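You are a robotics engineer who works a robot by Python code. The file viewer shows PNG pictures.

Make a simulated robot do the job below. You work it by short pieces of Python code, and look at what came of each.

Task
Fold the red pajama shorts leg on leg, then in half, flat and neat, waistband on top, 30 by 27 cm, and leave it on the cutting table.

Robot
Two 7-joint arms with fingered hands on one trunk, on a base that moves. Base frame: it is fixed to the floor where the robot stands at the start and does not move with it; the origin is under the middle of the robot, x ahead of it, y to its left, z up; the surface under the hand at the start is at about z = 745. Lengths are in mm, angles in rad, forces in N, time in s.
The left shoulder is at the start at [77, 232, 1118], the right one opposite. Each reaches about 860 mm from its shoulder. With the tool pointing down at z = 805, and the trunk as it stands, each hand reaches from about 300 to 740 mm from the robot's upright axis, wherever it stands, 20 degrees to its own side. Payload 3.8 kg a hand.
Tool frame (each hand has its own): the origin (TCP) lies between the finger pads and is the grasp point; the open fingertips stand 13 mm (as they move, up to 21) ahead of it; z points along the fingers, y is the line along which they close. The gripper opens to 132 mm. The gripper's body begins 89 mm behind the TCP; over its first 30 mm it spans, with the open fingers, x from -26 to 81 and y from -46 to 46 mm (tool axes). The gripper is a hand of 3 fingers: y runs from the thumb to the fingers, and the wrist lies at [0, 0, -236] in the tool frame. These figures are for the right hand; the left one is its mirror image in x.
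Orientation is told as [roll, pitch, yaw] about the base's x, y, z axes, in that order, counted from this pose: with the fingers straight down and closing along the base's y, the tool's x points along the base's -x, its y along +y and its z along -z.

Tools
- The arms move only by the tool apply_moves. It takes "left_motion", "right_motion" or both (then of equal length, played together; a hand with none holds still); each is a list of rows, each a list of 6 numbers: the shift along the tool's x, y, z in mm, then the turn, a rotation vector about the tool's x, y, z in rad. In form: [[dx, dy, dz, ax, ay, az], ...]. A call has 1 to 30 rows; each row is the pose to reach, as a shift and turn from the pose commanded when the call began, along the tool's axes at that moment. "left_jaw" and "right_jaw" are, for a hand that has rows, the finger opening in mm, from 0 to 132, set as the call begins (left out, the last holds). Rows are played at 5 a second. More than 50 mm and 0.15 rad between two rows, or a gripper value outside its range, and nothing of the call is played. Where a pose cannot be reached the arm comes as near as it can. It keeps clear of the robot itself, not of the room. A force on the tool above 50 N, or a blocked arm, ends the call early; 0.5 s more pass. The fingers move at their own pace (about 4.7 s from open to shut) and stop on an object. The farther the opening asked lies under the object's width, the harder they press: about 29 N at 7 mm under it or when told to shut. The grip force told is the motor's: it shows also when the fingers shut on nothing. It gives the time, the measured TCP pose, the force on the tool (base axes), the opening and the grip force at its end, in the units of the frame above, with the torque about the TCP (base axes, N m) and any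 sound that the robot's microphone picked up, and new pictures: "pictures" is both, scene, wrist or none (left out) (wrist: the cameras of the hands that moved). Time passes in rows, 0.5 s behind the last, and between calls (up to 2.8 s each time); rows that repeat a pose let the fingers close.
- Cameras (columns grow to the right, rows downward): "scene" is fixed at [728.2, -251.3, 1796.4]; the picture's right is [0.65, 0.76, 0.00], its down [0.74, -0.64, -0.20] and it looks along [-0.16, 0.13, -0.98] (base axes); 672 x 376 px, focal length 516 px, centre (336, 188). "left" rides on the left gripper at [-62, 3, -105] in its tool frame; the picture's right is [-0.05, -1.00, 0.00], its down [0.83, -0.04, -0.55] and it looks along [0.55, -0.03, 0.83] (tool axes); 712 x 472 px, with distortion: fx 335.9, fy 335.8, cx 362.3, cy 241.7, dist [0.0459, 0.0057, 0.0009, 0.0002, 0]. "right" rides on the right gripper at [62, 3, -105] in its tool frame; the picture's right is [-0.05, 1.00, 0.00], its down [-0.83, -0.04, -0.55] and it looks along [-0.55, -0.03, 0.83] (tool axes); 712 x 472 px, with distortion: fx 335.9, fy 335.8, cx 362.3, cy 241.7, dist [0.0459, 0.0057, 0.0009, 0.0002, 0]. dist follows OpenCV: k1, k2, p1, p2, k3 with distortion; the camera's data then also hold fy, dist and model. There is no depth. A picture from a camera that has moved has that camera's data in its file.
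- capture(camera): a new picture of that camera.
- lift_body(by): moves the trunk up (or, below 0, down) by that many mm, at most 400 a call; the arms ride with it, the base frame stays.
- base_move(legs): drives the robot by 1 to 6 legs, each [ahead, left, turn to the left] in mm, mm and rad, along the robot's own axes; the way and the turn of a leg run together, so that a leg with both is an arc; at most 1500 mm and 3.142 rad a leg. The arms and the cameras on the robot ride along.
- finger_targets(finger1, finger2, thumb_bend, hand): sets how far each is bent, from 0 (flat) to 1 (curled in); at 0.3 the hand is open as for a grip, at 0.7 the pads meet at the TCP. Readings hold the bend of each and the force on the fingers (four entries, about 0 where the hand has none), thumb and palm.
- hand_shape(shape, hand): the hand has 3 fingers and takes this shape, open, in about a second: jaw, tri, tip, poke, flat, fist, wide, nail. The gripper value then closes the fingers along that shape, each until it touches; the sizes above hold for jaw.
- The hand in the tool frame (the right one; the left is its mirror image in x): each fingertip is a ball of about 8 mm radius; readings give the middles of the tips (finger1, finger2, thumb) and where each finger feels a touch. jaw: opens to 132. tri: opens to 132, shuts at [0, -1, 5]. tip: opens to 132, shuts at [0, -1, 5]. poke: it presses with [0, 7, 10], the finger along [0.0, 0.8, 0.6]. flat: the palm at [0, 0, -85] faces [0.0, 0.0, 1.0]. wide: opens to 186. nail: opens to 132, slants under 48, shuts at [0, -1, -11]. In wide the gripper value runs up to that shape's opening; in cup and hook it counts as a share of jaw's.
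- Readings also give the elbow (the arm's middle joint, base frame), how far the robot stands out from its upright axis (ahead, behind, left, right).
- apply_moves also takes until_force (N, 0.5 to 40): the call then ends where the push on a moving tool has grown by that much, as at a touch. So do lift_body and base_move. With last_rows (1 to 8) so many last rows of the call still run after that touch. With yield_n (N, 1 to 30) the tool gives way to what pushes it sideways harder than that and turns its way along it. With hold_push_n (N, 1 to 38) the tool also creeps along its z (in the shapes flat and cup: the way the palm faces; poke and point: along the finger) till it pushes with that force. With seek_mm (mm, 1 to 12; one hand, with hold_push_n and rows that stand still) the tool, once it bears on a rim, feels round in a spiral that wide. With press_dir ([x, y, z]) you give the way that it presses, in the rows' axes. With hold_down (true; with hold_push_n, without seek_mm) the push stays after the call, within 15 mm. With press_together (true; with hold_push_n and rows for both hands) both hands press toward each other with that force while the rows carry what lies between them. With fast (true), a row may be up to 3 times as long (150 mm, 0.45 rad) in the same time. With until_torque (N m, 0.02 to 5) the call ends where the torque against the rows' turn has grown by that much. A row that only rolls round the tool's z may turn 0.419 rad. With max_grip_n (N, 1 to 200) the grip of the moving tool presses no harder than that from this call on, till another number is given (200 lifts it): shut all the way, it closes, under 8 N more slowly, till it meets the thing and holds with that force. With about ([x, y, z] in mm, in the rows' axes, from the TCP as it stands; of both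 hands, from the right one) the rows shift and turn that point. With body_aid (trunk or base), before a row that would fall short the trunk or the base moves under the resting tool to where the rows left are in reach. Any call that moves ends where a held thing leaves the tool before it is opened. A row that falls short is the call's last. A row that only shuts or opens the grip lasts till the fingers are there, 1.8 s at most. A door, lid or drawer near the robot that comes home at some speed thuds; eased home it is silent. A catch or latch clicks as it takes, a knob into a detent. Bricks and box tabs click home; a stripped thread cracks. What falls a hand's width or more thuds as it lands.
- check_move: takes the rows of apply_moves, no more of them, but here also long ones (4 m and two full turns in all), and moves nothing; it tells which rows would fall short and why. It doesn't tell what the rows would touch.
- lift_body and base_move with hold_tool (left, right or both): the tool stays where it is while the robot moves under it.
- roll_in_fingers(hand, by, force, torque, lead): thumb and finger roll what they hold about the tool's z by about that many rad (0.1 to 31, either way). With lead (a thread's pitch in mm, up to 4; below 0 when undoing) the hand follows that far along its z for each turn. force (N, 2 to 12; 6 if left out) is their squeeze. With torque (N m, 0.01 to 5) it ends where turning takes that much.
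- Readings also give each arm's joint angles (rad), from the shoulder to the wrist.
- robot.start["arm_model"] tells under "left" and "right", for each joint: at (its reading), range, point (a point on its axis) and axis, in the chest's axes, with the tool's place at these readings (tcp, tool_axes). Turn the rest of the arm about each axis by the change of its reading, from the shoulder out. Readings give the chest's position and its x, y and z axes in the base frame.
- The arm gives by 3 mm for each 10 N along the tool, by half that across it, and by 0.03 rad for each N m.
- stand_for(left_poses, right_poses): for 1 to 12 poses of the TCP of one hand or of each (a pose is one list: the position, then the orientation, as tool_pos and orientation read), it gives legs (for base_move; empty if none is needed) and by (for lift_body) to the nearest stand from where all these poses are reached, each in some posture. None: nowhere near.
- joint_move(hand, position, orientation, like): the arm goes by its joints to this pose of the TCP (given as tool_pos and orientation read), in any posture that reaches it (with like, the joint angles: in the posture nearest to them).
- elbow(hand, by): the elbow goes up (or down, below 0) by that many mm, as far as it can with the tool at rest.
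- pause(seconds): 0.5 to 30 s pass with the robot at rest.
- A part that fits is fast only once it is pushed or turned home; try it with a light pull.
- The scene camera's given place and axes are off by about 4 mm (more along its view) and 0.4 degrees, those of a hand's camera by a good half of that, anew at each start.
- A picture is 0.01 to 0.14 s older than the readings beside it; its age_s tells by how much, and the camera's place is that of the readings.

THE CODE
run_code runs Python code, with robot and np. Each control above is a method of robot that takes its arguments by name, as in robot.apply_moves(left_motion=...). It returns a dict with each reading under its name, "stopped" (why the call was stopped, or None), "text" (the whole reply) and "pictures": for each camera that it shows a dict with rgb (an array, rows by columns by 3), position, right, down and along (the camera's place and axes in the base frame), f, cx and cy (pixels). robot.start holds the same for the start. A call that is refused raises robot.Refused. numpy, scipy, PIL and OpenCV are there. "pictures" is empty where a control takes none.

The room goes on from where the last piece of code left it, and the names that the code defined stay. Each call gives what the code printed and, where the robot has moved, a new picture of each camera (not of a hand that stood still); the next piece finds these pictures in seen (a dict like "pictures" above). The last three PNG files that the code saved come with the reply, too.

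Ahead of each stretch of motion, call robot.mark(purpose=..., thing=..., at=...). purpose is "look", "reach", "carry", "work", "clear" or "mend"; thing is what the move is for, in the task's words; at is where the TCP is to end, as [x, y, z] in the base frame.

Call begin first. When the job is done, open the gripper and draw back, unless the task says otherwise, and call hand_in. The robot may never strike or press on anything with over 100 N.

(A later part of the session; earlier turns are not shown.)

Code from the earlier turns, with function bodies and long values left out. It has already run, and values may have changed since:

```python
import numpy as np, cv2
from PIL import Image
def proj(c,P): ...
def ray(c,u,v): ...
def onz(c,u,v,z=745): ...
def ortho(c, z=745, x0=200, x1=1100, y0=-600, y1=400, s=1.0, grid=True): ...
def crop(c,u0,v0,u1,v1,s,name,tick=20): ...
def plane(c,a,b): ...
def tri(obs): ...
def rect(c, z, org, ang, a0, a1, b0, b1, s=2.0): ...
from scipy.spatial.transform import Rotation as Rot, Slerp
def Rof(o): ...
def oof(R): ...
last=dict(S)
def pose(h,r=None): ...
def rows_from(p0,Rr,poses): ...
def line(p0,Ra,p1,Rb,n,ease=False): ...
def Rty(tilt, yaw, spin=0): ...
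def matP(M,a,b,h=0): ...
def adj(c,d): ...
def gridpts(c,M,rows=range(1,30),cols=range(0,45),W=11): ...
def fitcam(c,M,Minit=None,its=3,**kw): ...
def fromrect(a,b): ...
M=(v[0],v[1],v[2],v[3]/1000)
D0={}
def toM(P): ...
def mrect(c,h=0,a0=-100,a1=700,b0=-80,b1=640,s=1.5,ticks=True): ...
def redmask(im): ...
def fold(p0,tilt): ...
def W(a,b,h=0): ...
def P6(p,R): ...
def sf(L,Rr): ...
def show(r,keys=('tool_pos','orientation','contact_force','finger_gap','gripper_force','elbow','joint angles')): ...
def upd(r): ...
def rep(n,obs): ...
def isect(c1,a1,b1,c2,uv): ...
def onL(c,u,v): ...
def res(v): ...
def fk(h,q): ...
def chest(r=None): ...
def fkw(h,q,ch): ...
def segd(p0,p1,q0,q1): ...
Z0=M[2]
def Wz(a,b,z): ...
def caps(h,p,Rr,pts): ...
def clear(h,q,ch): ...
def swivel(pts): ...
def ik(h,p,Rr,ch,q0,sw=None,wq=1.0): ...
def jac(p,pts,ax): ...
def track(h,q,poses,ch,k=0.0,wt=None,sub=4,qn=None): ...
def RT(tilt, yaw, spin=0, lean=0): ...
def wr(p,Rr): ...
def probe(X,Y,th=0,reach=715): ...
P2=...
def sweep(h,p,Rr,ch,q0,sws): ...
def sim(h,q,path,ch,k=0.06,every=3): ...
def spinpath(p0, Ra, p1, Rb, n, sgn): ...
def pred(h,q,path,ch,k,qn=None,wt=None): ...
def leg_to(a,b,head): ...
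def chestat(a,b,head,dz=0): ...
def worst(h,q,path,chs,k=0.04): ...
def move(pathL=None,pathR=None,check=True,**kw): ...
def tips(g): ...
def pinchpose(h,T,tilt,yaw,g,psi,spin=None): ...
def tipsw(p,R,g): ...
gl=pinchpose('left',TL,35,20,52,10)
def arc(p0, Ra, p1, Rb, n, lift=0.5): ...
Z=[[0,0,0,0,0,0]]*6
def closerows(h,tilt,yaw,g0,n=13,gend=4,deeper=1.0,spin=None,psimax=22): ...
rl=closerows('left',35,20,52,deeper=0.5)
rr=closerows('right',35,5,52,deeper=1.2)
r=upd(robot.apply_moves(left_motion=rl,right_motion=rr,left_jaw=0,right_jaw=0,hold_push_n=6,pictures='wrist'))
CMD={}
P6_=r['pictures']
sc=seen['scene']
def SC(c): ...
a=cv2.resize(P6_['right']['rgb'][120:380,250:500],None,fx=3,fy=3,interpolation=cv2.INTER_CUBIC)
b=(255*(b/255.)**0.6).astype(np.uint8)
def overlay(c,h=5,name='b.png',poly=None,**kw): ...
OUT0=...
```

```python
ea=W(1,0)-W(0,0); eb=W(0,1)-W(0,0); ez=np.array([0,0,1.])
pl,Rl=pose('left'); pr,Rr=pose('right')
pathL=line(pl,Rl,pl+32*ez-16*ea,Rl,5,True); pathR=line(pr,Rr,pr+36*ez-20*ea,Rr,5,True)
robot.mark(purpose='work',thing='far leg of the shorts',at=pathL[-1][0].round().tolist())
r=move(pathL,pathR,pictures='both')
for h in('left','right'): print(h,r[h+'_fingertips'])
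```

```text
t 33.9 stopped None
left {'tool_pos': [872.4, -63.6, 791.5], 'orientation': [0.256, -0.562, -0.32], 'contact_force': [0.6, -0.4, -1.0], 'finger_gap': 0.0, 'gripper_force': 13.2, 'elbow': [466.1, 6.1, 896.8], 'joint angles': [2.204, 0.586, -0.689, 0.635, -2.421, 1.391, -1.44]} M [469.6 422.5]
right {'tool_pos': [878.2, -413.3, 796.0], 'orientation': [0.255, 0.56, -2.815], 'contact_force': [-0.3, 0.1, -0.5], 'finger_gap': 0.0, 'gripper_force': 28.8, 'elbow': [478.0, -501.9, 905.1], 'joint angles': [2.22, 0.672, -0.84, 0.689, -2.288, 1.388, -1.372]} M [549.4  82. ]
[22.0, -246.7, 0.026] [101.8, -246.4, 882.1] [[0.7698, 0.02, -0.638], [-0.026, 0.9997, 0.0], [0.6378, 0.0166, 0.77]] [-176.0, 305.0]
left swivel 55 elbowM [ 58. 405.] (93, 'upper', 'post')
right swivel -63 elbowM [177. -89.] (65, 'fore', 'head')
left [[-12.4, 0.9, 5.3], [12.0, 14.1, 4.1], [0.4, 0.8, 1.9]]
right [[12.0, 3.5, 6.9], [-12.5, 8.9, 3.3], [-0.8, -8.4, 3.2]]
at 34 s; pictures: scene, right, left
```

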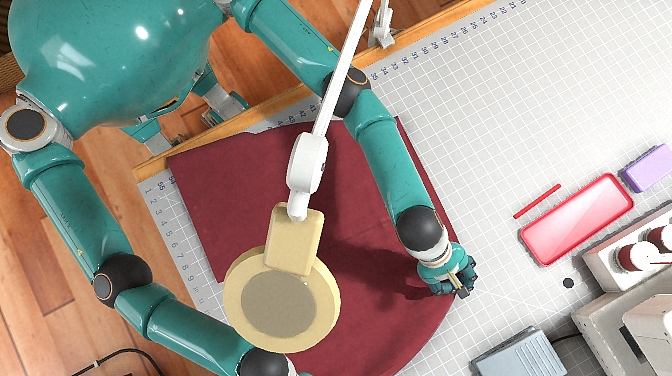

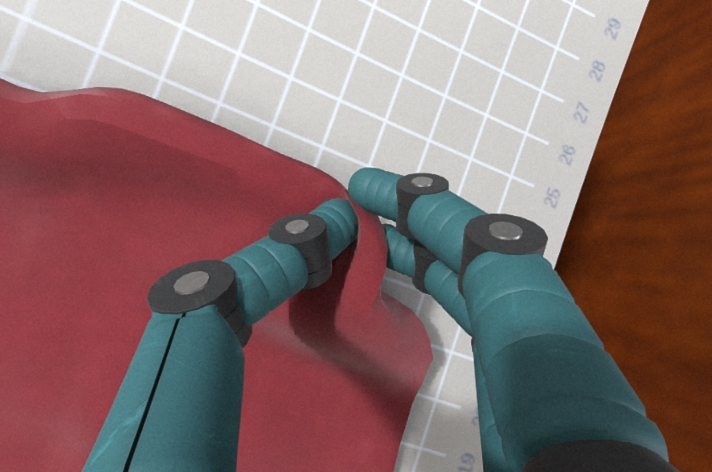

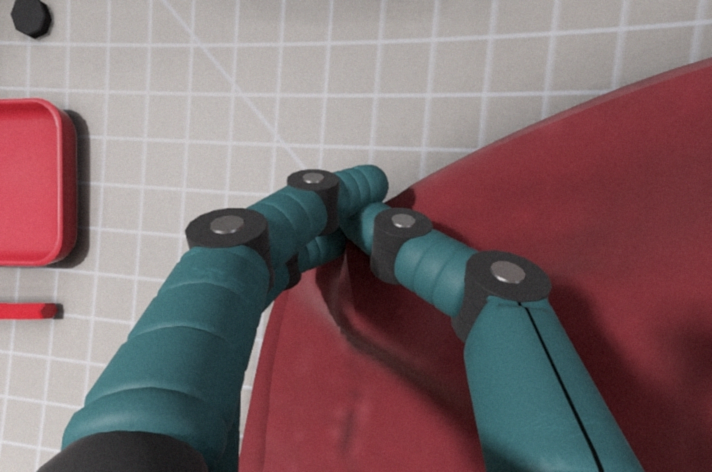

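```python
for uv in [(190,248),(262,263),(340,280)]: print('drawers',toM(onz(P2['left'],*uv,0)).round())
def rotW(axis,deg): return Rot.from_rotvec(np.radians(deg)*np.array(axis)/np.linalg.norm(axis)).as_matrix()
def chain(keys,n,ease=True):
    # smooth path through key poses
    from scipy.interpolate import PchipInterpolator as PI
    P=np.array([k[0] for k in keys]); d=np.r_[0,np.cumsum(np.linalg.norm(np.diff(P,axis=0),axis=1)+1e-3)]; d/=d[-1]
    t=np.arange(1,n+1)/n
    if ease: t=0.55*t+0.45*(3*t*t-2*t**3)
    t=np.clip(t,0,1); sl=Slerp(d,Rot.from_matrix([k[1] for k in keys])); f=PI(d,P)
    return [(f(s),sl(s).as_matrix()) for s in t]
def scan(h,q,path,chs,sw,verbose=False):
    q=np.array(q); best=(1e9,); em=0; zmin=1e9
    for (p,Rr_),ch in zip(path,chs):
        q,e=ik(h,p,Rr_,ch,q,sw); c=clear(h,q,ch); em=max(em,e); pts=fkw(h,q,ch)[2]
        for s in np.linspace(0,1,9):
            for x in(pts[1]+(pts[3]-pts[1])*s,pts[3]+(pts[5]-pts[3])*s):
                m=toM(x)
                if m[0]>-110 and m[1]>-90: zmin=min(zmin,x[2]-50-Z0)
        if verbose: print('   ',toM(p).round(),round(p[2]),'el',toM(pts[3]).round(),round(pts[3][2]),'wr',toM(pts[5]).round(),round(pts[5][2]),c,q.round(2))
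        if c[0]<best[0]: best=c
    return q,best,round(em,1),round(zmin)
pl,Rl=CMD['left']; pr,Rr=CMD['right']
RL0,RR0=Rl.copy(),Rr.copy()
# tilt more = turn about -b ; wrist to the right = turn about +a
def ori(Rb,tilt=0,lean=0,yaw=0): return rotW(ez,yaw)@rotW(ea,lean)@rotW(-eb,tilt)@Rb
kL=[(pl,Rl),(Wz(443,423,838),ori(RL0,0,9)),(Wz(400,424,880),ori(RL0,2,15))]
kR=[(pr,Rr),(Wz(490,83,865),ori(RR0,8,14)),(Wz(385,88,925),ori(RR0,16,20))]
pL1=chain(kL,13); pR1=chain(kR,13); ch=chest()
for sw in(55,70):
    qL,*o=scan('left',last['left_joint angles'],pL1,[ch]*13,sw); qR,*o2=scan('right',last['right_joint angles'],pR1,[ch]*13,-sw-8); print(sw,o,o2)
    for s in np.linspace(0,1,6):
        c=(ch[0]-115*s*ea,ch[1]); print('  back',clear('left',qL,c),clear('right',qR,c))
print(toM(wr(*pL1[-1])),toM(wr(*pR1[-1])))
```

```text
drawers [-824.  590.]
drawers [-821.  313.]
drawers [-821.  -13.]
55 [(58, 'upper', 'post'), np.float64(0.0), 88] [(40, 'fore', 'head'), np.float64(0.0), 117]
  back (58, 'upper', 'post') (45, 'cam', 'head')
  back (49, 'upper', 'post') (52, 'cam', 'head')
  back (40, 'upper', 'post') (61, 'cam', 'head')
  back (31, 'upper', 'post') (72, 'cam', 'head')
  back (27, 'upper', 'post') (85, 'cam', 'head')
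  back (27, 'upper', 'post') (99, 'cam', 'head')
70 [(34, 'upper', 'post'), np.float64(0.0), 103] [(40, 'fore', 'head'), np.float64(0.0), 147]
  back (34, 'upper', 'post') (45, 'cam', 'head')
  back (23, 'upper', 'post') (52, 'cam', 'head')
  back (12, 'upper', 'post') (61, 'cam', 'head')
  back (4, 'upper', 'post') (72, 'cam', 'head')
  back (3, 'upper', 'post') (85, 'cam', 'head')
  back (8, 'upper', 'post') (99, 'cam', 'head')
[265.36672036 329.54361346] [201.22503173  27.18080789]
at 34 s; pictures: none, as the robot has not moved
```

```python
robot.mark(purpose='work',thing='far leg of the shorts',at=pL1[-1][0].round().tolist())
r=move(pL1,pR1,pictures='both'); P7=r['pictures']
for h in('left','right'): print(h,r[h+'_fingertips'])
ch=chest()
for s in np.linspace(0,1,6):
    c=(ch[0]-135*s*ea,ch[1]); print('  back',clear('left',last['left_joint angles'],c),clear('right',last['right_joint angles'],c))
overlay(SC(P7['scene']),poly=[OUT0])
```

```text
t 37.1 stopped None
left {'tool_pos': [805.6, -47.3, 874.7], 'orientation': [0.564, -0.548, -0.487], 'contact_force': [0.6, 0.0, -1.2], 'finger_gap': 0.0, 'gripper_force': 12.7, 'elbow': [453.8, 71.9, 919.0], 'joint angles': [2.238, 0.82, -0.897, 1.203, -2.389, 1.681, -1.257]} M [400.8 424.3]
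right {'tool_pos': [720.1, -373.8, 920.5], 'orientation': [-0.019, 0.958, -3.054], 'contact_force': [-0.8, -0.2, -0.5], 'finger_gap': 0.0, 'gripper_force': 28.6, 'elbow': [445.0, -624.2, 882.9], 'joint angles': [2.021, 1.021, -0.602, 1.848, -2.313, 1.676, -0.665]} M [386.5  87.1]
[22.0, -246.7, 0.026] [102.0, -246.5, 881.7] [[0.7694, 0.02, -0.6384], [-0.026, 0.9997, 0.0], [0.6382, 0.0166, 0.7697]] [-176.0, 305.0]
left swivel 70 elbowM [ 32. 466.] (34, 'upper', 'post')
right swivel -64 elbowM [ 171. -216.] (48, 'cam', 'head')
left [[-12.4, 0.9, 5.3], [12.0, 14.1, 4.1], [0.4, 0.8, 1.9]]
right [[12.0, 3.5, 6.9], [-12.5, 8.9, 3.3], [-0.8, -8.4, 3.2]]
  back (34, 'upper', 'post') (48, 'cam', 'head')
  back (21, 'upper', 'post') (57, 'cam', 'head')
  back (9, 'upper', 'post') (68, 'cam', 'head')
  back (3, 'upper', 'post') (81, 'cam', 'head')
  back (5, 'upper', 'post') (97, 'cam', 'head')
  back (16, 'upper', 'post') (114, 'cam', 'head')
at 37 s; pictures: scene, right, left, b.png
```

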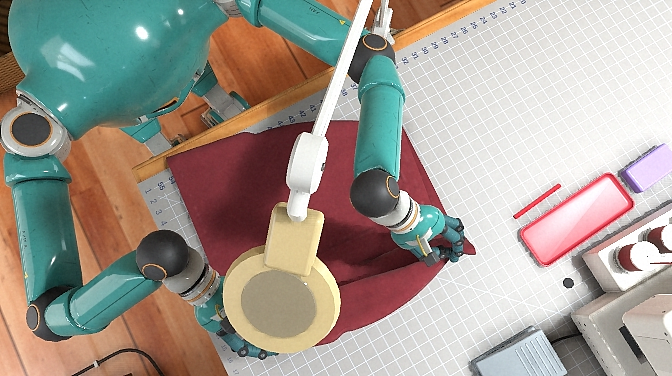

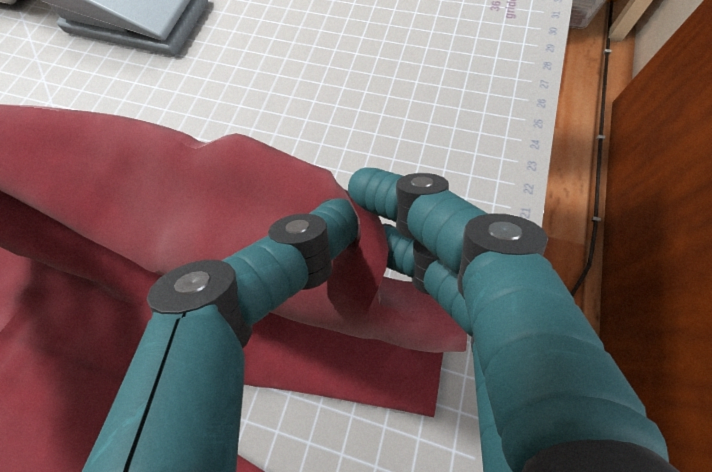

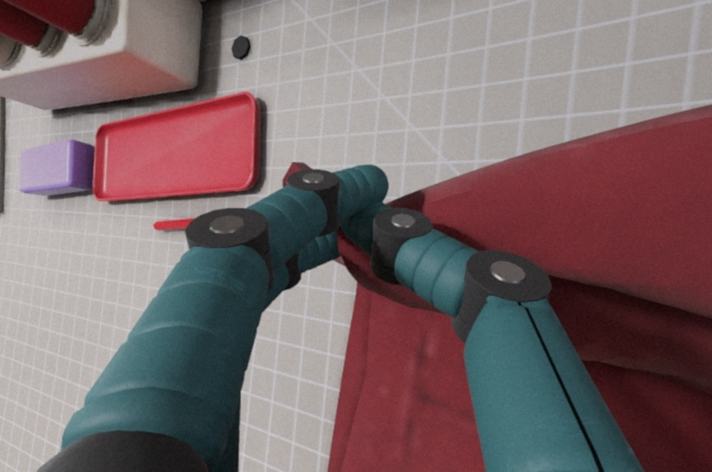

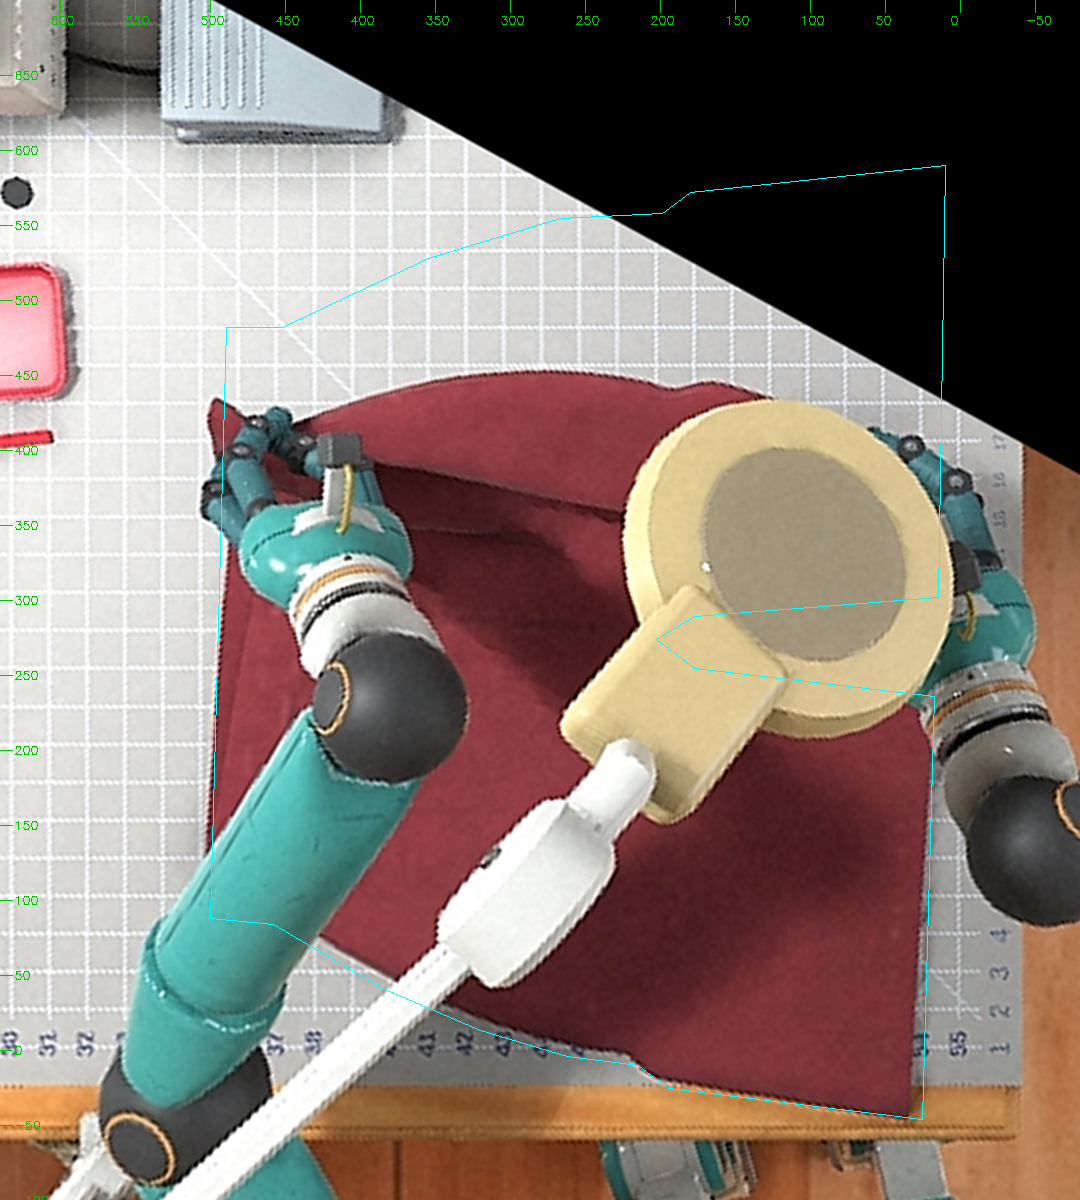

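```python
def chest_after(a,b,head):
    x,y,t=last['robot x, y, heading']; c,Cm=chest(); Rz=Rot.from_euler('z',np.radians(head)+M[3]-t).as_matrix(); o=W(a,b); o[2]=0
    return o+Rz@(c-[x,y,0]),Rz@Cm
a0,b0=toM(last['robot x, y, heading'][:2]); h0=np.degrees(last['robot x, y, heading'][2]-M[3])
for s in np.linspace(0,1,6):
    c=chest_after(a0+(-443-a0)*s,b0+(17-b0)*s,h0+(17.7-h0)*s); print(clear('left',last['left_joint angles'],c),clear('right',last['right_joint angles'],c))
tl2=fkw('left',last['left_joint angles'],c)[0]; print(toM(tl2),toM(fkw('right',last['right_joint angles'],c)[0]))
robot.mark(purpose='work',thing='far leg of the shorts',at=tl2.round().tolist())
r=upd(robot.base_move(legs=[leg_to(-443,17,17.7)])); show(r); CMD={}
print(toM(r['robot x, y, heading'][:2]),np.degrees(r['robot x, y, heading'][2]-M[3]),r.get('stands out'),clear('left',last['left_joint angles'],chest()))
overlay(SC(r['pictures']['scene']),poly=[OUT0])
```

```text
(34, 'upper', 'post') (48, 'cam', 'head')
(24, 'upper', 'post') (55, 'cam', 'head')
(15, 'upper', 'post') (65, 'cam', 'head')
(16, 'upper', 'post') (76, 'cam', 'head')
(26, 'upper', 'post') (91, 'cam', 'head')
(42, 'upper', 'post') (106, 'cam', 'head')
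[254.08343261 426.56007679] [263.16705185  89.89786188]
t 38.6 stopped None
left {'tool_pos': [663.6, -12.9, 875.5], 'orientation': [0.567, -0.543, -0.419], 'contact_force': [0.4, 0.0, -1.0], 'finger_gap': 0.0, 'gripper_force': 13.6, 'elbow': [305.0, 80.9, 920.0], 'joint angles': [2.241, 0.819, -0.899, 1.199, -2.389, 1.684, -1.262]} M [254.8 427.8]
right {'tool_pos': [601.7, -344.2, 921.0], 'orientation': [-0.019, 0.958, -2.983], 'contact_force': [-0.8, -0.3, -0.7], 'finger_gap': 0.0, 'gripper_force': 29.0, 'elbow': [345.0, -613.0, 883.0], 'joint angles': [2.021, 1.021, -0.602, 1.848, -2.311, 1.676, -0.665]} M [264.5  90.9]
[-103.7, -267.3, 0.099] [-23.8, -260.9, 881.9] [[0.7664, 0.0744, -0.638], [-0.0966, 0.9953, 0.0], [0.635, 0.0617, 0.77]] [-176.0, 305.0]
[-441.18706227   16.56935262] 17.908242360831835 [820.0, 300.0, 390.0, 460.0] (42, 'upper', 'post')
at 39 s; pictures: scene, right, left, b.png
```

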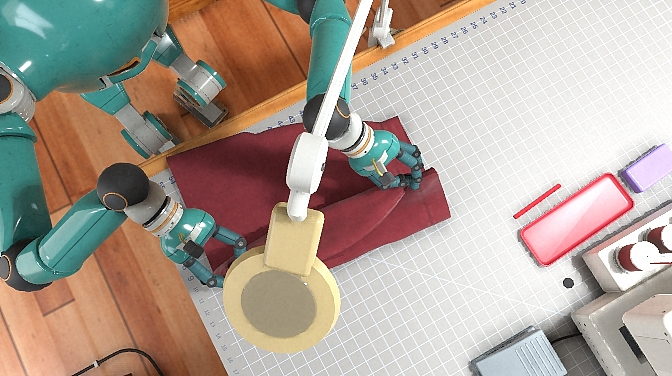

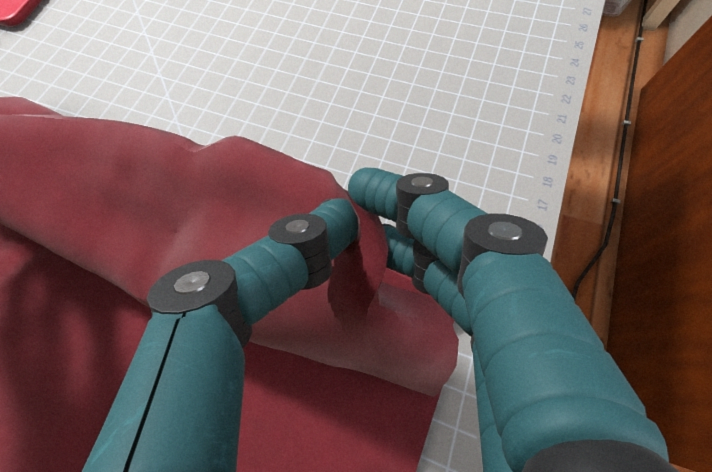

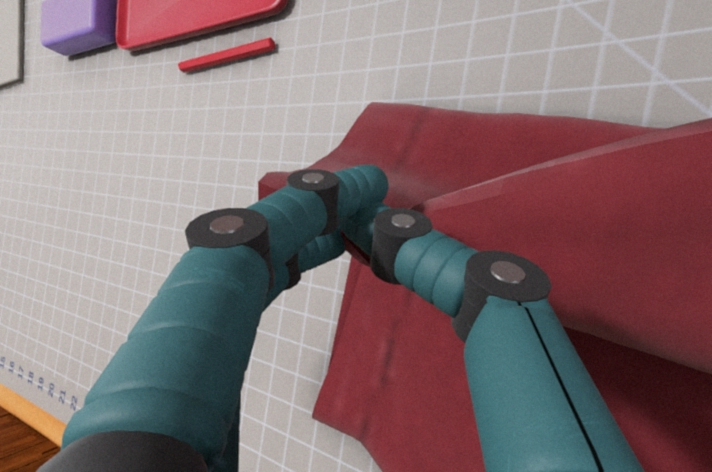

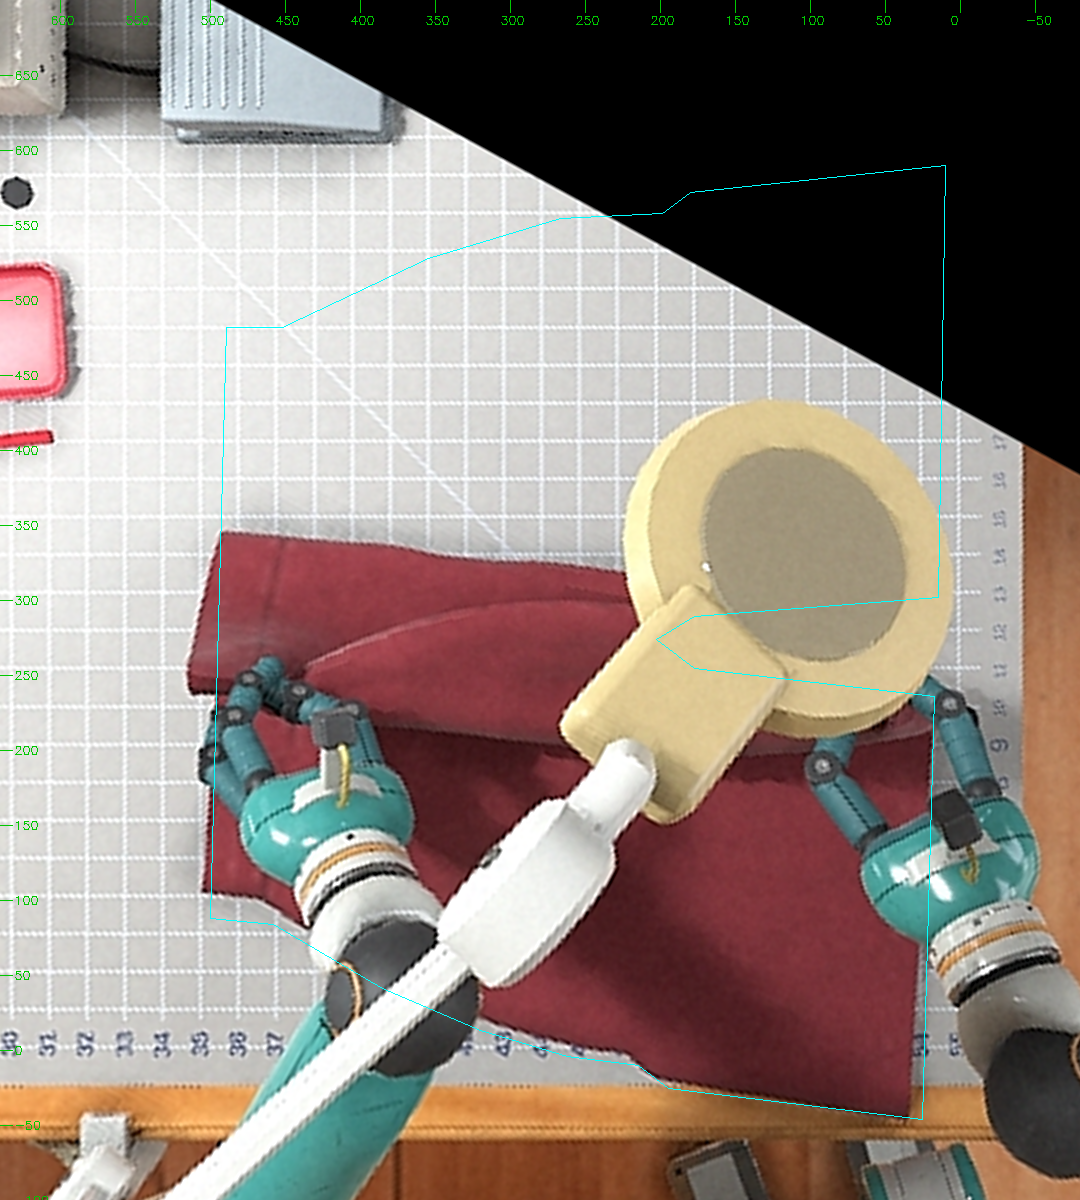

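```python
P8=seen
print('loop corner',tri([(seen['left'],372,103),(SC(seen['scene']),451,217)]))
robot.mark(purpose='work',thing='far leg of the shorts',at=pose('left')[0].round().tolist())
r=upd(robot.lift_body(by=220,hold_tool='both')); show(r); CMD={}
for h in('left','right'): print(h,round(swivel(fkw(h,last[h+'_joint angles'],chest())[2])),toM(last[h+'_elbow']).round(),clear(h,last[h+'_joint angles'],chest()))
```

```text
loop corner (array([767.5,  26.5, 765.8]), array([0.8, 0.8]))
t 42.6 stopped None
left {'tool_pos': [663.6, -13.1, 873.7], 'orientation': [0.566, -0.541, -0.417], 'contact_force': [0.5, 0.0, -1.0], 'finger_gap': 0.0, 'gripper_force': 13.5, 'elbow': [258.9, 62.0, 1043.0], 'joint angles': [1.712, 0.627, -1.054, 1.009, -2.506, 1.269, -1.108]} M [254.8 427.6]
right {'tool_pos': [601.8, -344.0, 919.1], 'orientation': [-0.018, 0.956, -2.979], 'contact_force': [-0.5, -0.3, -0.7], 'finger_gap': 0.0, 'gripper_force': 29.3, 'elbow': [273.0, -638.9, 1004.9], 'joint angles': [1.417, 0.916, -0.84, 1.791, -2.641, 1.241, -0.503]} M [264.5  91.1]
[-103.6, -267.4, 0.094] [-70.1, -265.3, 1095.2] [[0.9057, 0.088, -0.4147], [-0.0967, 0.9953, 0.0], [0.4127, 0.0401, 0.91]] [-396.0, 85.0]
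left 77 [-157.  415.] (72, 'fore', 'post')
right -72 [   6. -267.] (106, 'cam', 'head')
at 43 s; pictures: scene
```

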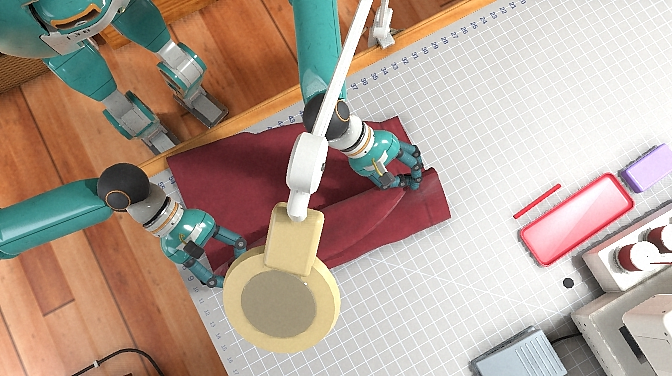

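```python
pl,Rl=pose('left'); pr,Rr=pose('right')
kL=[(pl,Rl),(Wz(208,432,868),ori(RL0,26,6,2)),(Wz(166,436,842),ori(RL0,48,0,4))]
kR=[(pr,Rr),(Wz(160,99,922),ori(RR0,34,8,8)),(Wz(62,106,868),ori(RR0,50,0,14))]
pL=chain(kL,12); pR=chain(kR,12); ch=chest()
print(scan('left',last['left_joint angles'],pL,[ch]*12,75),scan('right',last['right_joint angles'],pR,[ch]*12,-70))
print(toM(wr(*pL[-1])),wr(*pL[-1])[2],toM(wr(*pR[-1])),wr(*pR[-1])[2])
endL=(Wz(125,437,780),ori(RL0,30,0,4)); endR=(Wz(0,110,780),ori(RR0,30,0,14))
print(robot.check_move(left_motion=rows_from(pl,Rl,pL+line(*pL[-1],*endL,5)),right_motion=rows_from(pr,Rr,pR+line(*pR[-1],*endR,5)))['text'])
```

```text
(array([ 0.79851984, -0.13232485,  0.41552083,  1.67305782, -2.83234   ,
        0.55789037, -2.2415762 ]), (43, 'fore', 'post'), np.float64(37.1), 63) (array([ 2.22980769,  0.30289001, -2.38716777,  2.18807152, -2.79135352,
        1.97713   ,  0.80554329]), (116, 'cam', 'head'), np.float64(6.5), 173)
[-58.84868912 372.73025166] 875.7046872852384 [-163.28975739   38.51264869] 887.6464406001281
left hand would fall short: row 7, 8, 9, 10, 11, 12, 13, 14, 15, 16, 17 (row 7: joint 5 at its end (1 is at the shoulder); short by 8.0 mm and 0.07 rad; another posture of the arm reaches the last pose; with body_aid the robot looks for a place from which the rows are in reach)
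left fingertips at the last pose, as now bent (base frame): [[549.0, 23.0, 790.0], [538.0, 40.0, 771.0], [541.0, 25.0, 781.0]]
right fingertips at the last pose, as now bent (base frame): [[359.0, -266.0, 790.0], [350.0, -282.0, 773.0], [350.0, -261.0, 777.0]]
at 43 s; pictures: scene
```

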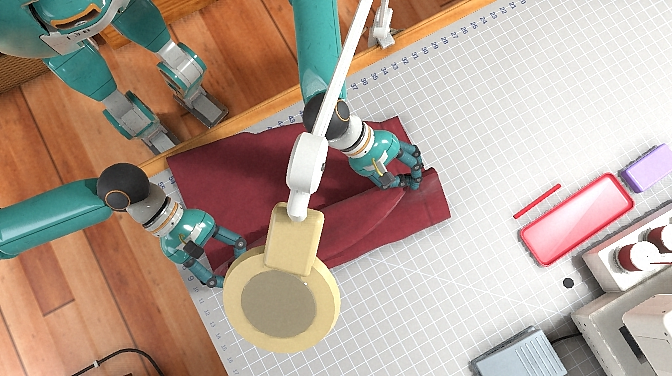

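```python
for yw in (4,-6,-14,-22):
    o=[]
    for th in (10,16,22,28,36,46):
        kL=[(pl,Rl),(Wz(208,432,868),ori(RL0,(th+2)/2,5,yw/2)),(Wz(166,436,842),ori(RL0,th,0,yw))]
        pL=chain(kL,12); endL=(Wz(125,437,780),ori(RL0,min(th,30),0,yw))
        t=robot.check_move(left_motion=rows_from(pl,Rl,pL+line(*pL[-1],*endL,5)))['text']
        o.append((th,'ok' if 'every row' in t else t.split('row ')[1][:22],toM(wr(*pL[-1])).round().tolist()))
    print(yw,o)
```

```text
4 [(10, 'ok', [10.0, 378.0]), (16, 'ok', [-6.0, 376.0]), (22, '16, 17 (', [-21.0, 375.0]), (28, '11, 12, 13, 14, 15, 16', [-34.0, 374.0]), (36, '9, 10, 11, 12, 13, 14,', [-47.0, 374.0]), (46, '7, 8, 9, 10, 11, 12, 1', [-58.0, 373.0])]
-6 [(10, 'ok', [2.0, 405.0]), (16, 'ok', [-14.0, 407.0]), (22, 'ok', [-29.0, 409.0]), (28, 'ok', [-41.0, 410.0]), (36, '10, 11, 12, 13 (', [-54.0, 411.0]), (46, '8, 9, 10, 11, 12, 13, ', [-65.0, 413.0])]
-14 [(10, 'ok', [-0.0, 429.0]), (16, 'ok', [-16.0, 433.0]), (22, 'ok', [-31.0, 436.0]), (28, 'ok', [-43.0, 439.0]), (36, 'ok', [-56.0, 442.0]), (46, 'ok', [-66.0, 445.0])]
-22 [(10, 'ok', [0.0, 452.0]), (16, 'ok', [-15.0, 458.0]), (22, 'ok', [-29.0, 463.0]), (28, 'ok', [-40.0, 468.0]), (36, 'ok', [-53.0, 473.0]), (46, 'ok', [-63.0, 477.0])]
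at 43 s; pictures: scene
```

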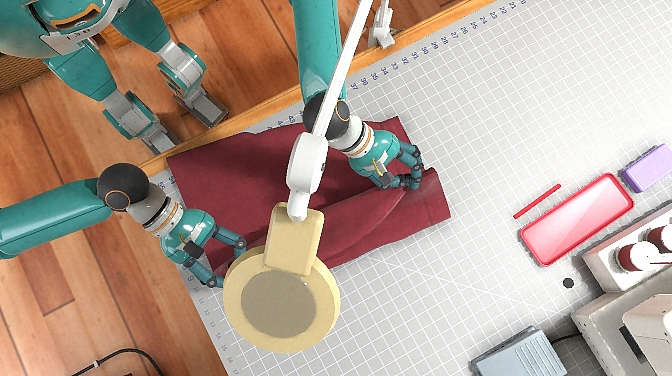

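```python
kL=[(pl,Rl),(Wz(208,432,868),ori(RL0,16,5,-4)),(Wz(166,436,842),ori(RL0,30,0,-9))]
kR=[(pr,Rr),(Wz(160,99,922),ori(RR0,32,8,8)),(Wz(62,106,866),ori(RR0,45,0,14))]
pL=chain(kL,12); pR=chain(kR,12)
for sw in(60,80,95): print(scan('left',last['left_joint angles'],pL,[ch]*12,sw)[1:])
robot.mark(purpose='work',thing='far leg of the shorts',at=pL[-1][0].round().tolist())
r=move(pL,pR,pictures='both')
if r:
    P9=r['pictures']; overlay(SC(P9['scene']),poly=[OUT0],a1=500)
    for h in('left','right'): print(h,r[h+'_fingertips'])
```

```text
((45, 'fore', 'post'), np.float64(0.0), 144)
((34, 'fore', 'post'), np.float64(0.3), 149)
((29, 'fore', 'post'), np.float64(2.0), 150)
t 46.6 stopped None
left {'tool_pos': [578.7, 14.4, 843.2], 'orientation': [0.375, -1.084, -0.567], 'contact_force': [0.3, 0.2, -1.2], 'finger_gap': 0.0, 'gripper_force': 13.1, 'elbow': [125.1, 218.0, 973.1], 'joint angles': [1.122, 1.056, -0.819, 1.707, -2.834, 0.67, -0.733]} M [166.  436.5]
right {'tool_pos': [407.3, -285.8, 866.7], 'orientation': [1.19, 1.098, -1.838], 'contact_force': [-0.7, -0.3, -0.6], 'finger_gap': 0.0, 'gripper_force': 29.1, 'elbow': [310.1, -418.1, 1147.8], 'joint angles': [2.189, 0.384, -2.311, 2.218, -2.831, 1.948, 0.712]} M [ 62.1 106.8]
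[-103.6, -267.4, 0.094] [-71.0, -265.8, 1097.4] [[0.9076, 0.0882, -0.4105], [-0.0967, 0.9953, 0.0001], [0.4086, 0.0397, 0.9119]] [-396.0, 85.0]
left swivel 78 elbowM [-320.  539.] (39, 'fore', 'post')
right swivel -138 elbowM [ -5. -43.] (265, 'upper', 'head')
left [[-12.4, 0.9, 5.3], [12.0, 14.1, 4.1], [0.4, 0.8, 1.9]]
right [[12.0, 3.5, 6.9], [-12.8, 7.8, 3.5], [-0.6, -7.3, 2.5]]
at 47 s; pictures: scene, right, left, b.png
```

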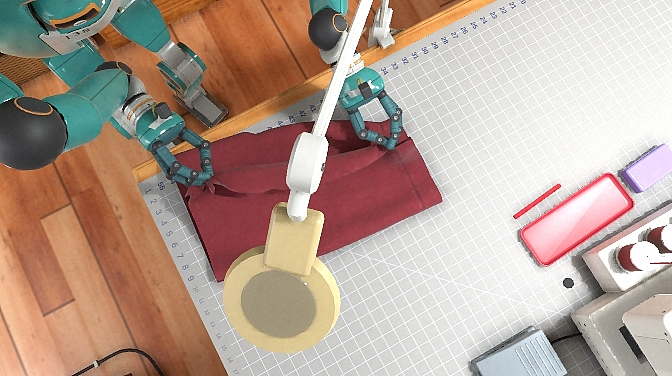

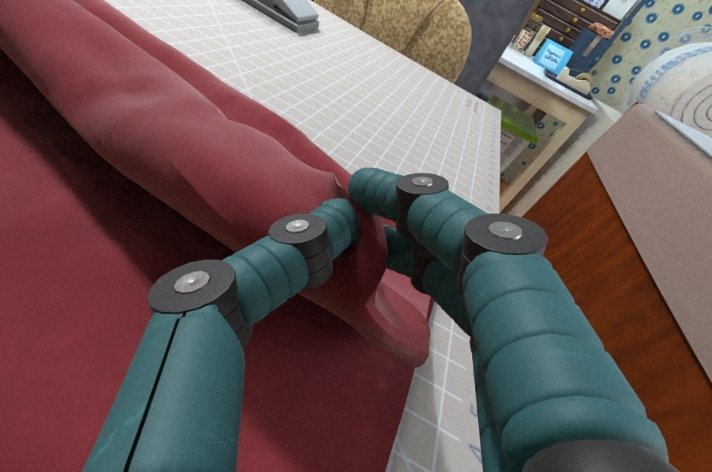

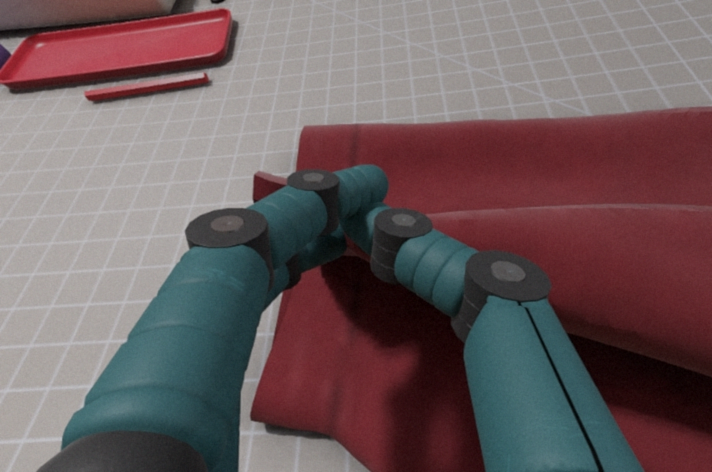

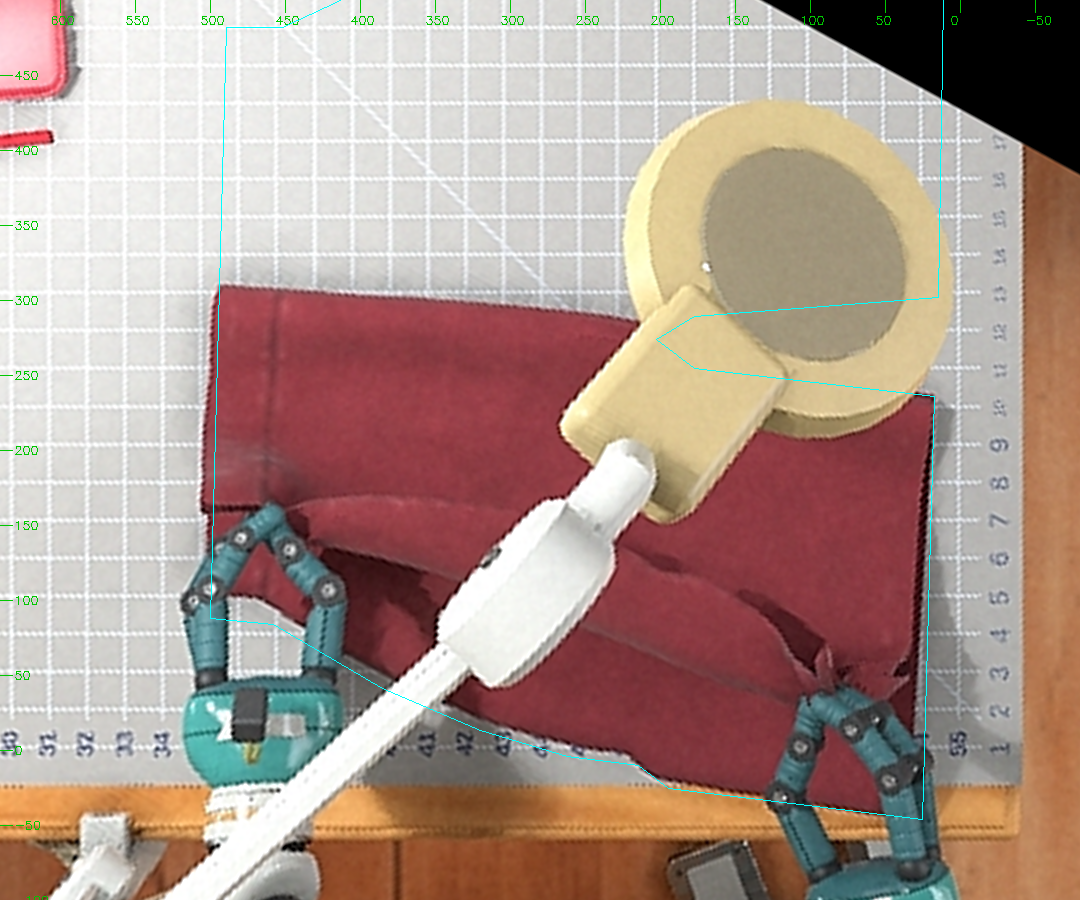

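```python
pl,Rl=CMD['left']; pr,Rr=CMD['right']
kL=[(pl,Rl),(Wz(143,437,812),ori(RL0,30,0,-10)),(Wz(131,438,780),ori(RL0,30,0,-11))]
kR=[(pr,Rr),(Wz(33,108,824),ori(RR0,40,0,14)),(Wz(18,109,781),ori(RR0,35,0,14))]
pL=chain(kL,8); pR=chain(kR,8)
print(scan('left',last['left_joint angles'],pL,[chest()]*8,80)[1:])
robot.mark(purpose='work',thing='far leg of the shorts',at=pL[-1][0].round().tolist())
r=move(pL,pR,pictures='both')
if r:
    P10=r['pictures']; overlay(SC(P10['scene']),poly=[OUT0],a1=500)
```

```text
((41, 'fore', 'post'), np.float64(2.0), 88)
t 48.6 stopped None
left {'tool_pos': [546.0, 24.3, 781.0], 'orientation': [0.38, -1.084, -0.61], 'contact_force': [0.4, 0.6, -0.5], 'finger_gap': 0.0, 'gripper_force': 12.9, 'elbow': [73.1, 204.0, 897.9], 'joint angles': [0.827, 0.906, -0.541, 1.702, -2.852, 0.592, -1.019]} M [132.  439.2]
right {'tool_pos': [364.7, -274.0, 782.1], 'orientation': [0.869, 1.02, -2.12], 'contact_force': [-0.3, -0.3, -0.3], 'finger_gap': 0.0, 'gripper_force': 29.1, 'elbow': [286.2, -345.9, 1118.0], 'joint angles': [2.182, 0.131, -2.414, 2.138, -2.623, 1.805, 0.955]} M [ 18.  109.3]
[-103.6, -267.4, 0.096] [-70.4, -265.3, 1095.9] [[0.9064, 0.0881, -0.4132], [-0.0967, 0.9953, 0.0], [0.4112, 0.04, 0.9107]] [-396.0, 85.0]
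left swivel 65 elbowM [-368.  515.] (51, 'fore', 'post')
right swivel -144 elbowM [-43.  22.] (277, 'upper', 'head')
at 49 s; pictures: scene, right, left, b.png
```

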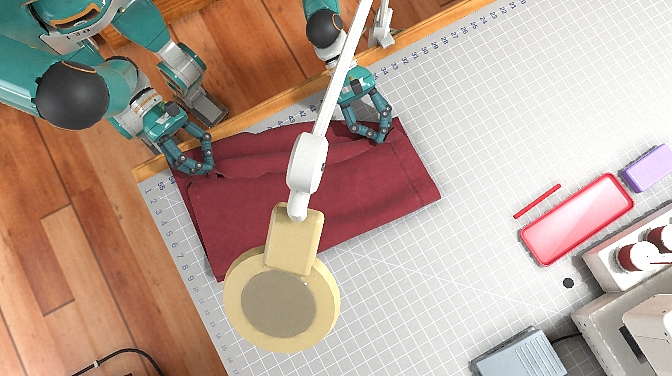

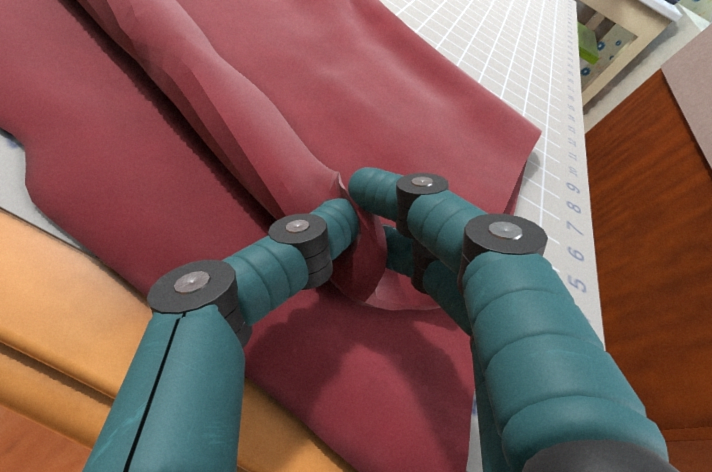

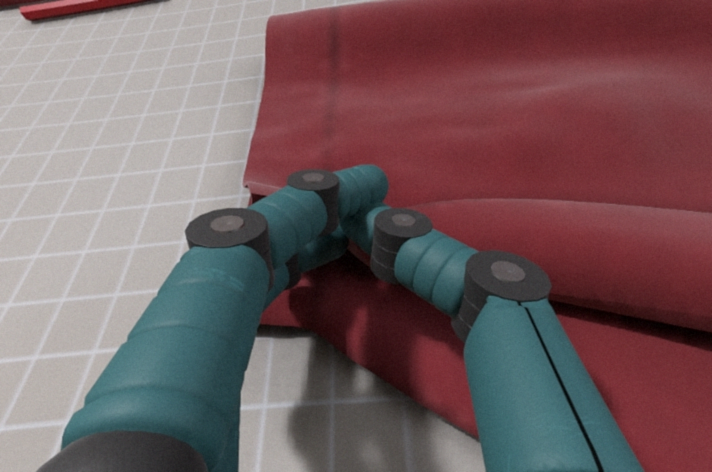

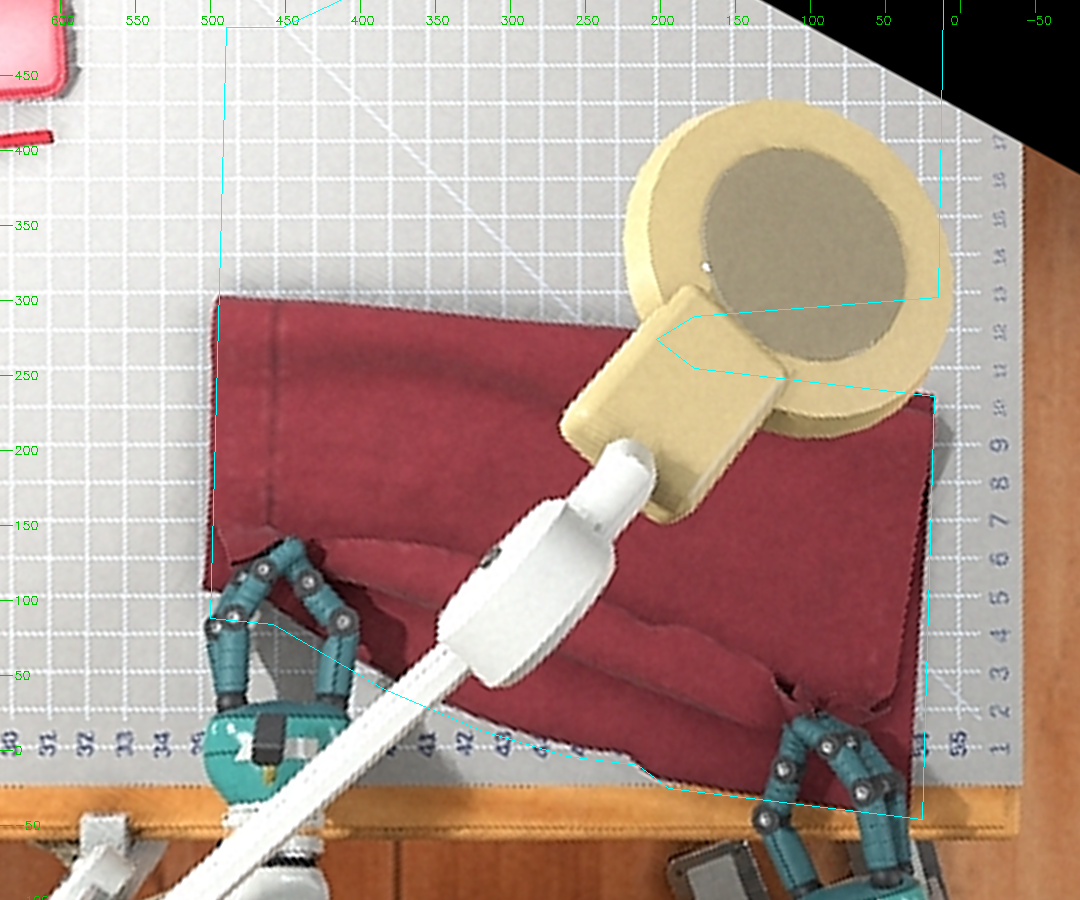

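```python
pl,Rl=CMD['left']; pr,Rr=CMD['right']
def rel(p,R,back,up,side=0):
    P=[(p+ez*min(i,4)*1.2,R) for i in range(1,6)]
    return P+line(P[-1][0],R,p-back*ea+up*ez+side*eb,R,6,True)
pL=rel(pl,Rl,35,50,-5); pR=rel(pr,Rr,30,50,-15)
robot.mark(purpose='clear',thing='far leg of the shorts',at=pL[-1][0].round().tolist())
r=move(pL,pR,left_jaw=56,right_jaw=56,pictures='both')
if r:
    P11=r['pictures']; overlay(SC(P11['scene']),poly=[OUT0],a1=500)
```

```text
t 51.3 stopped None
left {'tool_pos': [510.3, 26.4, 831.8], 'orientation': [0.38, -1.084, -0.609], 'contact_force': [0.4, 0.6, -1.0], 'finger_gap': 55.7, 'gripper_force': 0.1, 'elbow': [53.0, 232.1, 920.9], 'joint angles': [0.771, 1.025, -0.469, 1.932, -2.8, 0.724, -0.976]} M [ 96.6 433.7]
right {'tool_pos': [332.5, -281.9, 832.6], 'orientation': [0.867, 1.017, -2.122], 'contact_force': [-1.0, -0.5, -0.3], 'finger_gap': 56.5, 'gripper_force': 0.1, 'elbow': [264.1, -319.0, 1169.0], 'joint angles': [2.358, 0.08, -2.37, 2.328, -2.463, 1.836, 1.086]} M [-11.8  94.7]
[-103.6, -267.4, 0.094] [-70.3, -265.4, 1095.6] [[0.9061, 0.0881, -0.4138], [-0.0967, 0.9953, 0.0001], [0.4119, 0.0399, 0.9104]] [-396.0, 85.0]
left swivel 68 elbowM [-394.  538.] (51, 'hand', 'post')
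right swivel -148 elbowM [-71.  44.] (284, 'upper', 'neck')
at 51 s; pictures: scene, right, left, b.png
```

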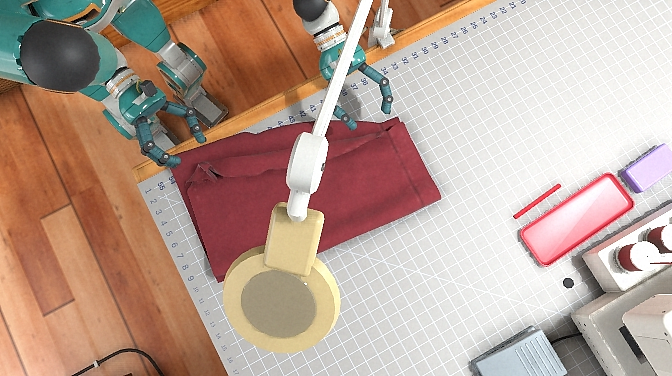

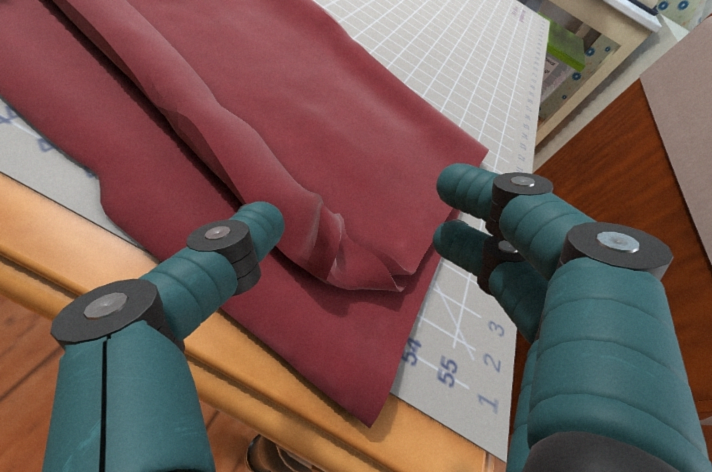

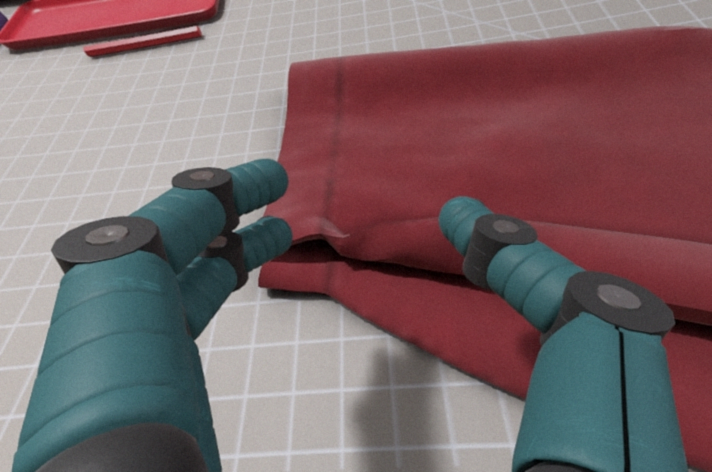

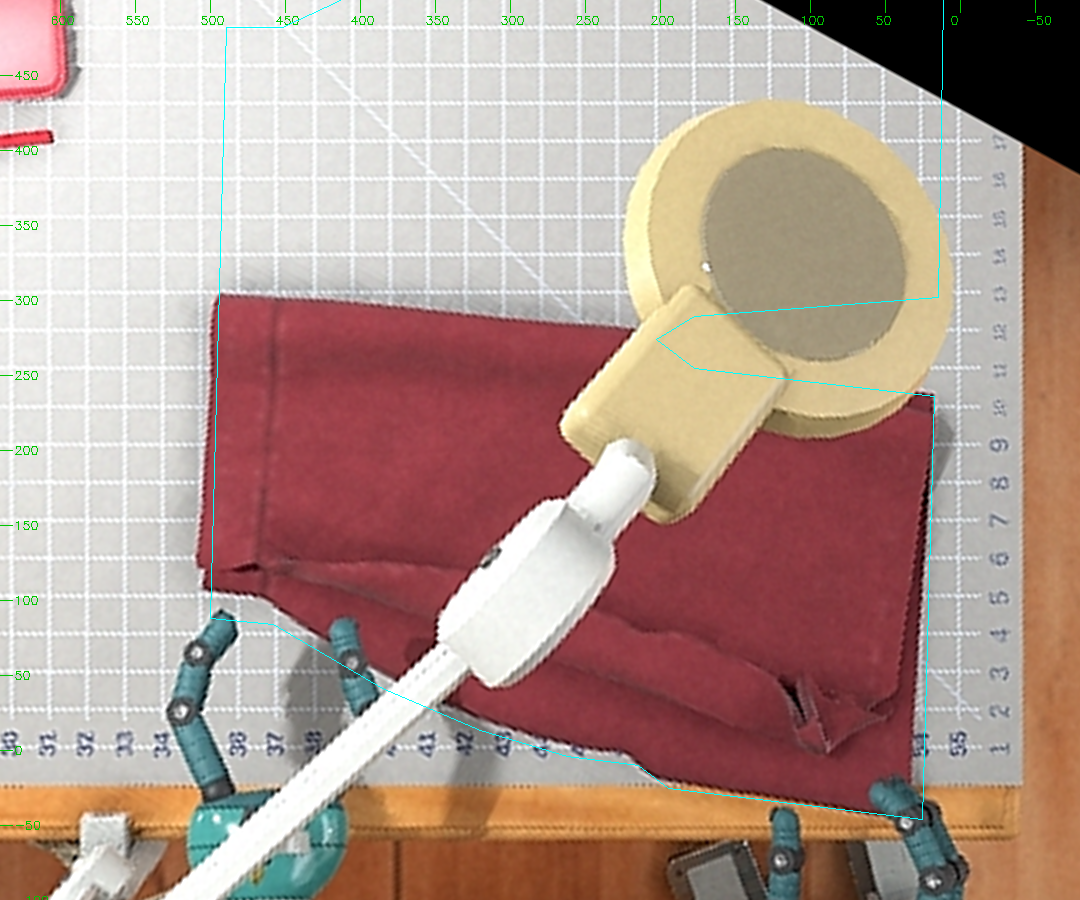

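```python
def enh(im,g=0.7):
    f=im.astype(float)/255; return (255*np.clip((f-0.08)*1.5,0,1)**g).astype(np.uint8)
def cropE(c,u0,v0,u1,v1,s,name,tick=20):
    c2=dict(c); c2['rgb']=enh(c['rgb'],0.9); crop(c2,u0,v0,u1,v1,s,name,tick)
now={k:robot.capture(camera=k)['pictures'][k] for k in('scene','left','right')}
cropE(now['right'],0,0,500,440,2.8,'a.png')
cropE(now['scene'],160,100,450,300,5,'b.png',10)
cropE(now['left'],220,120,712,440,2.8,'c.png')
```

```text
at 51 s; pictures: a.png, b.png, c.png
```

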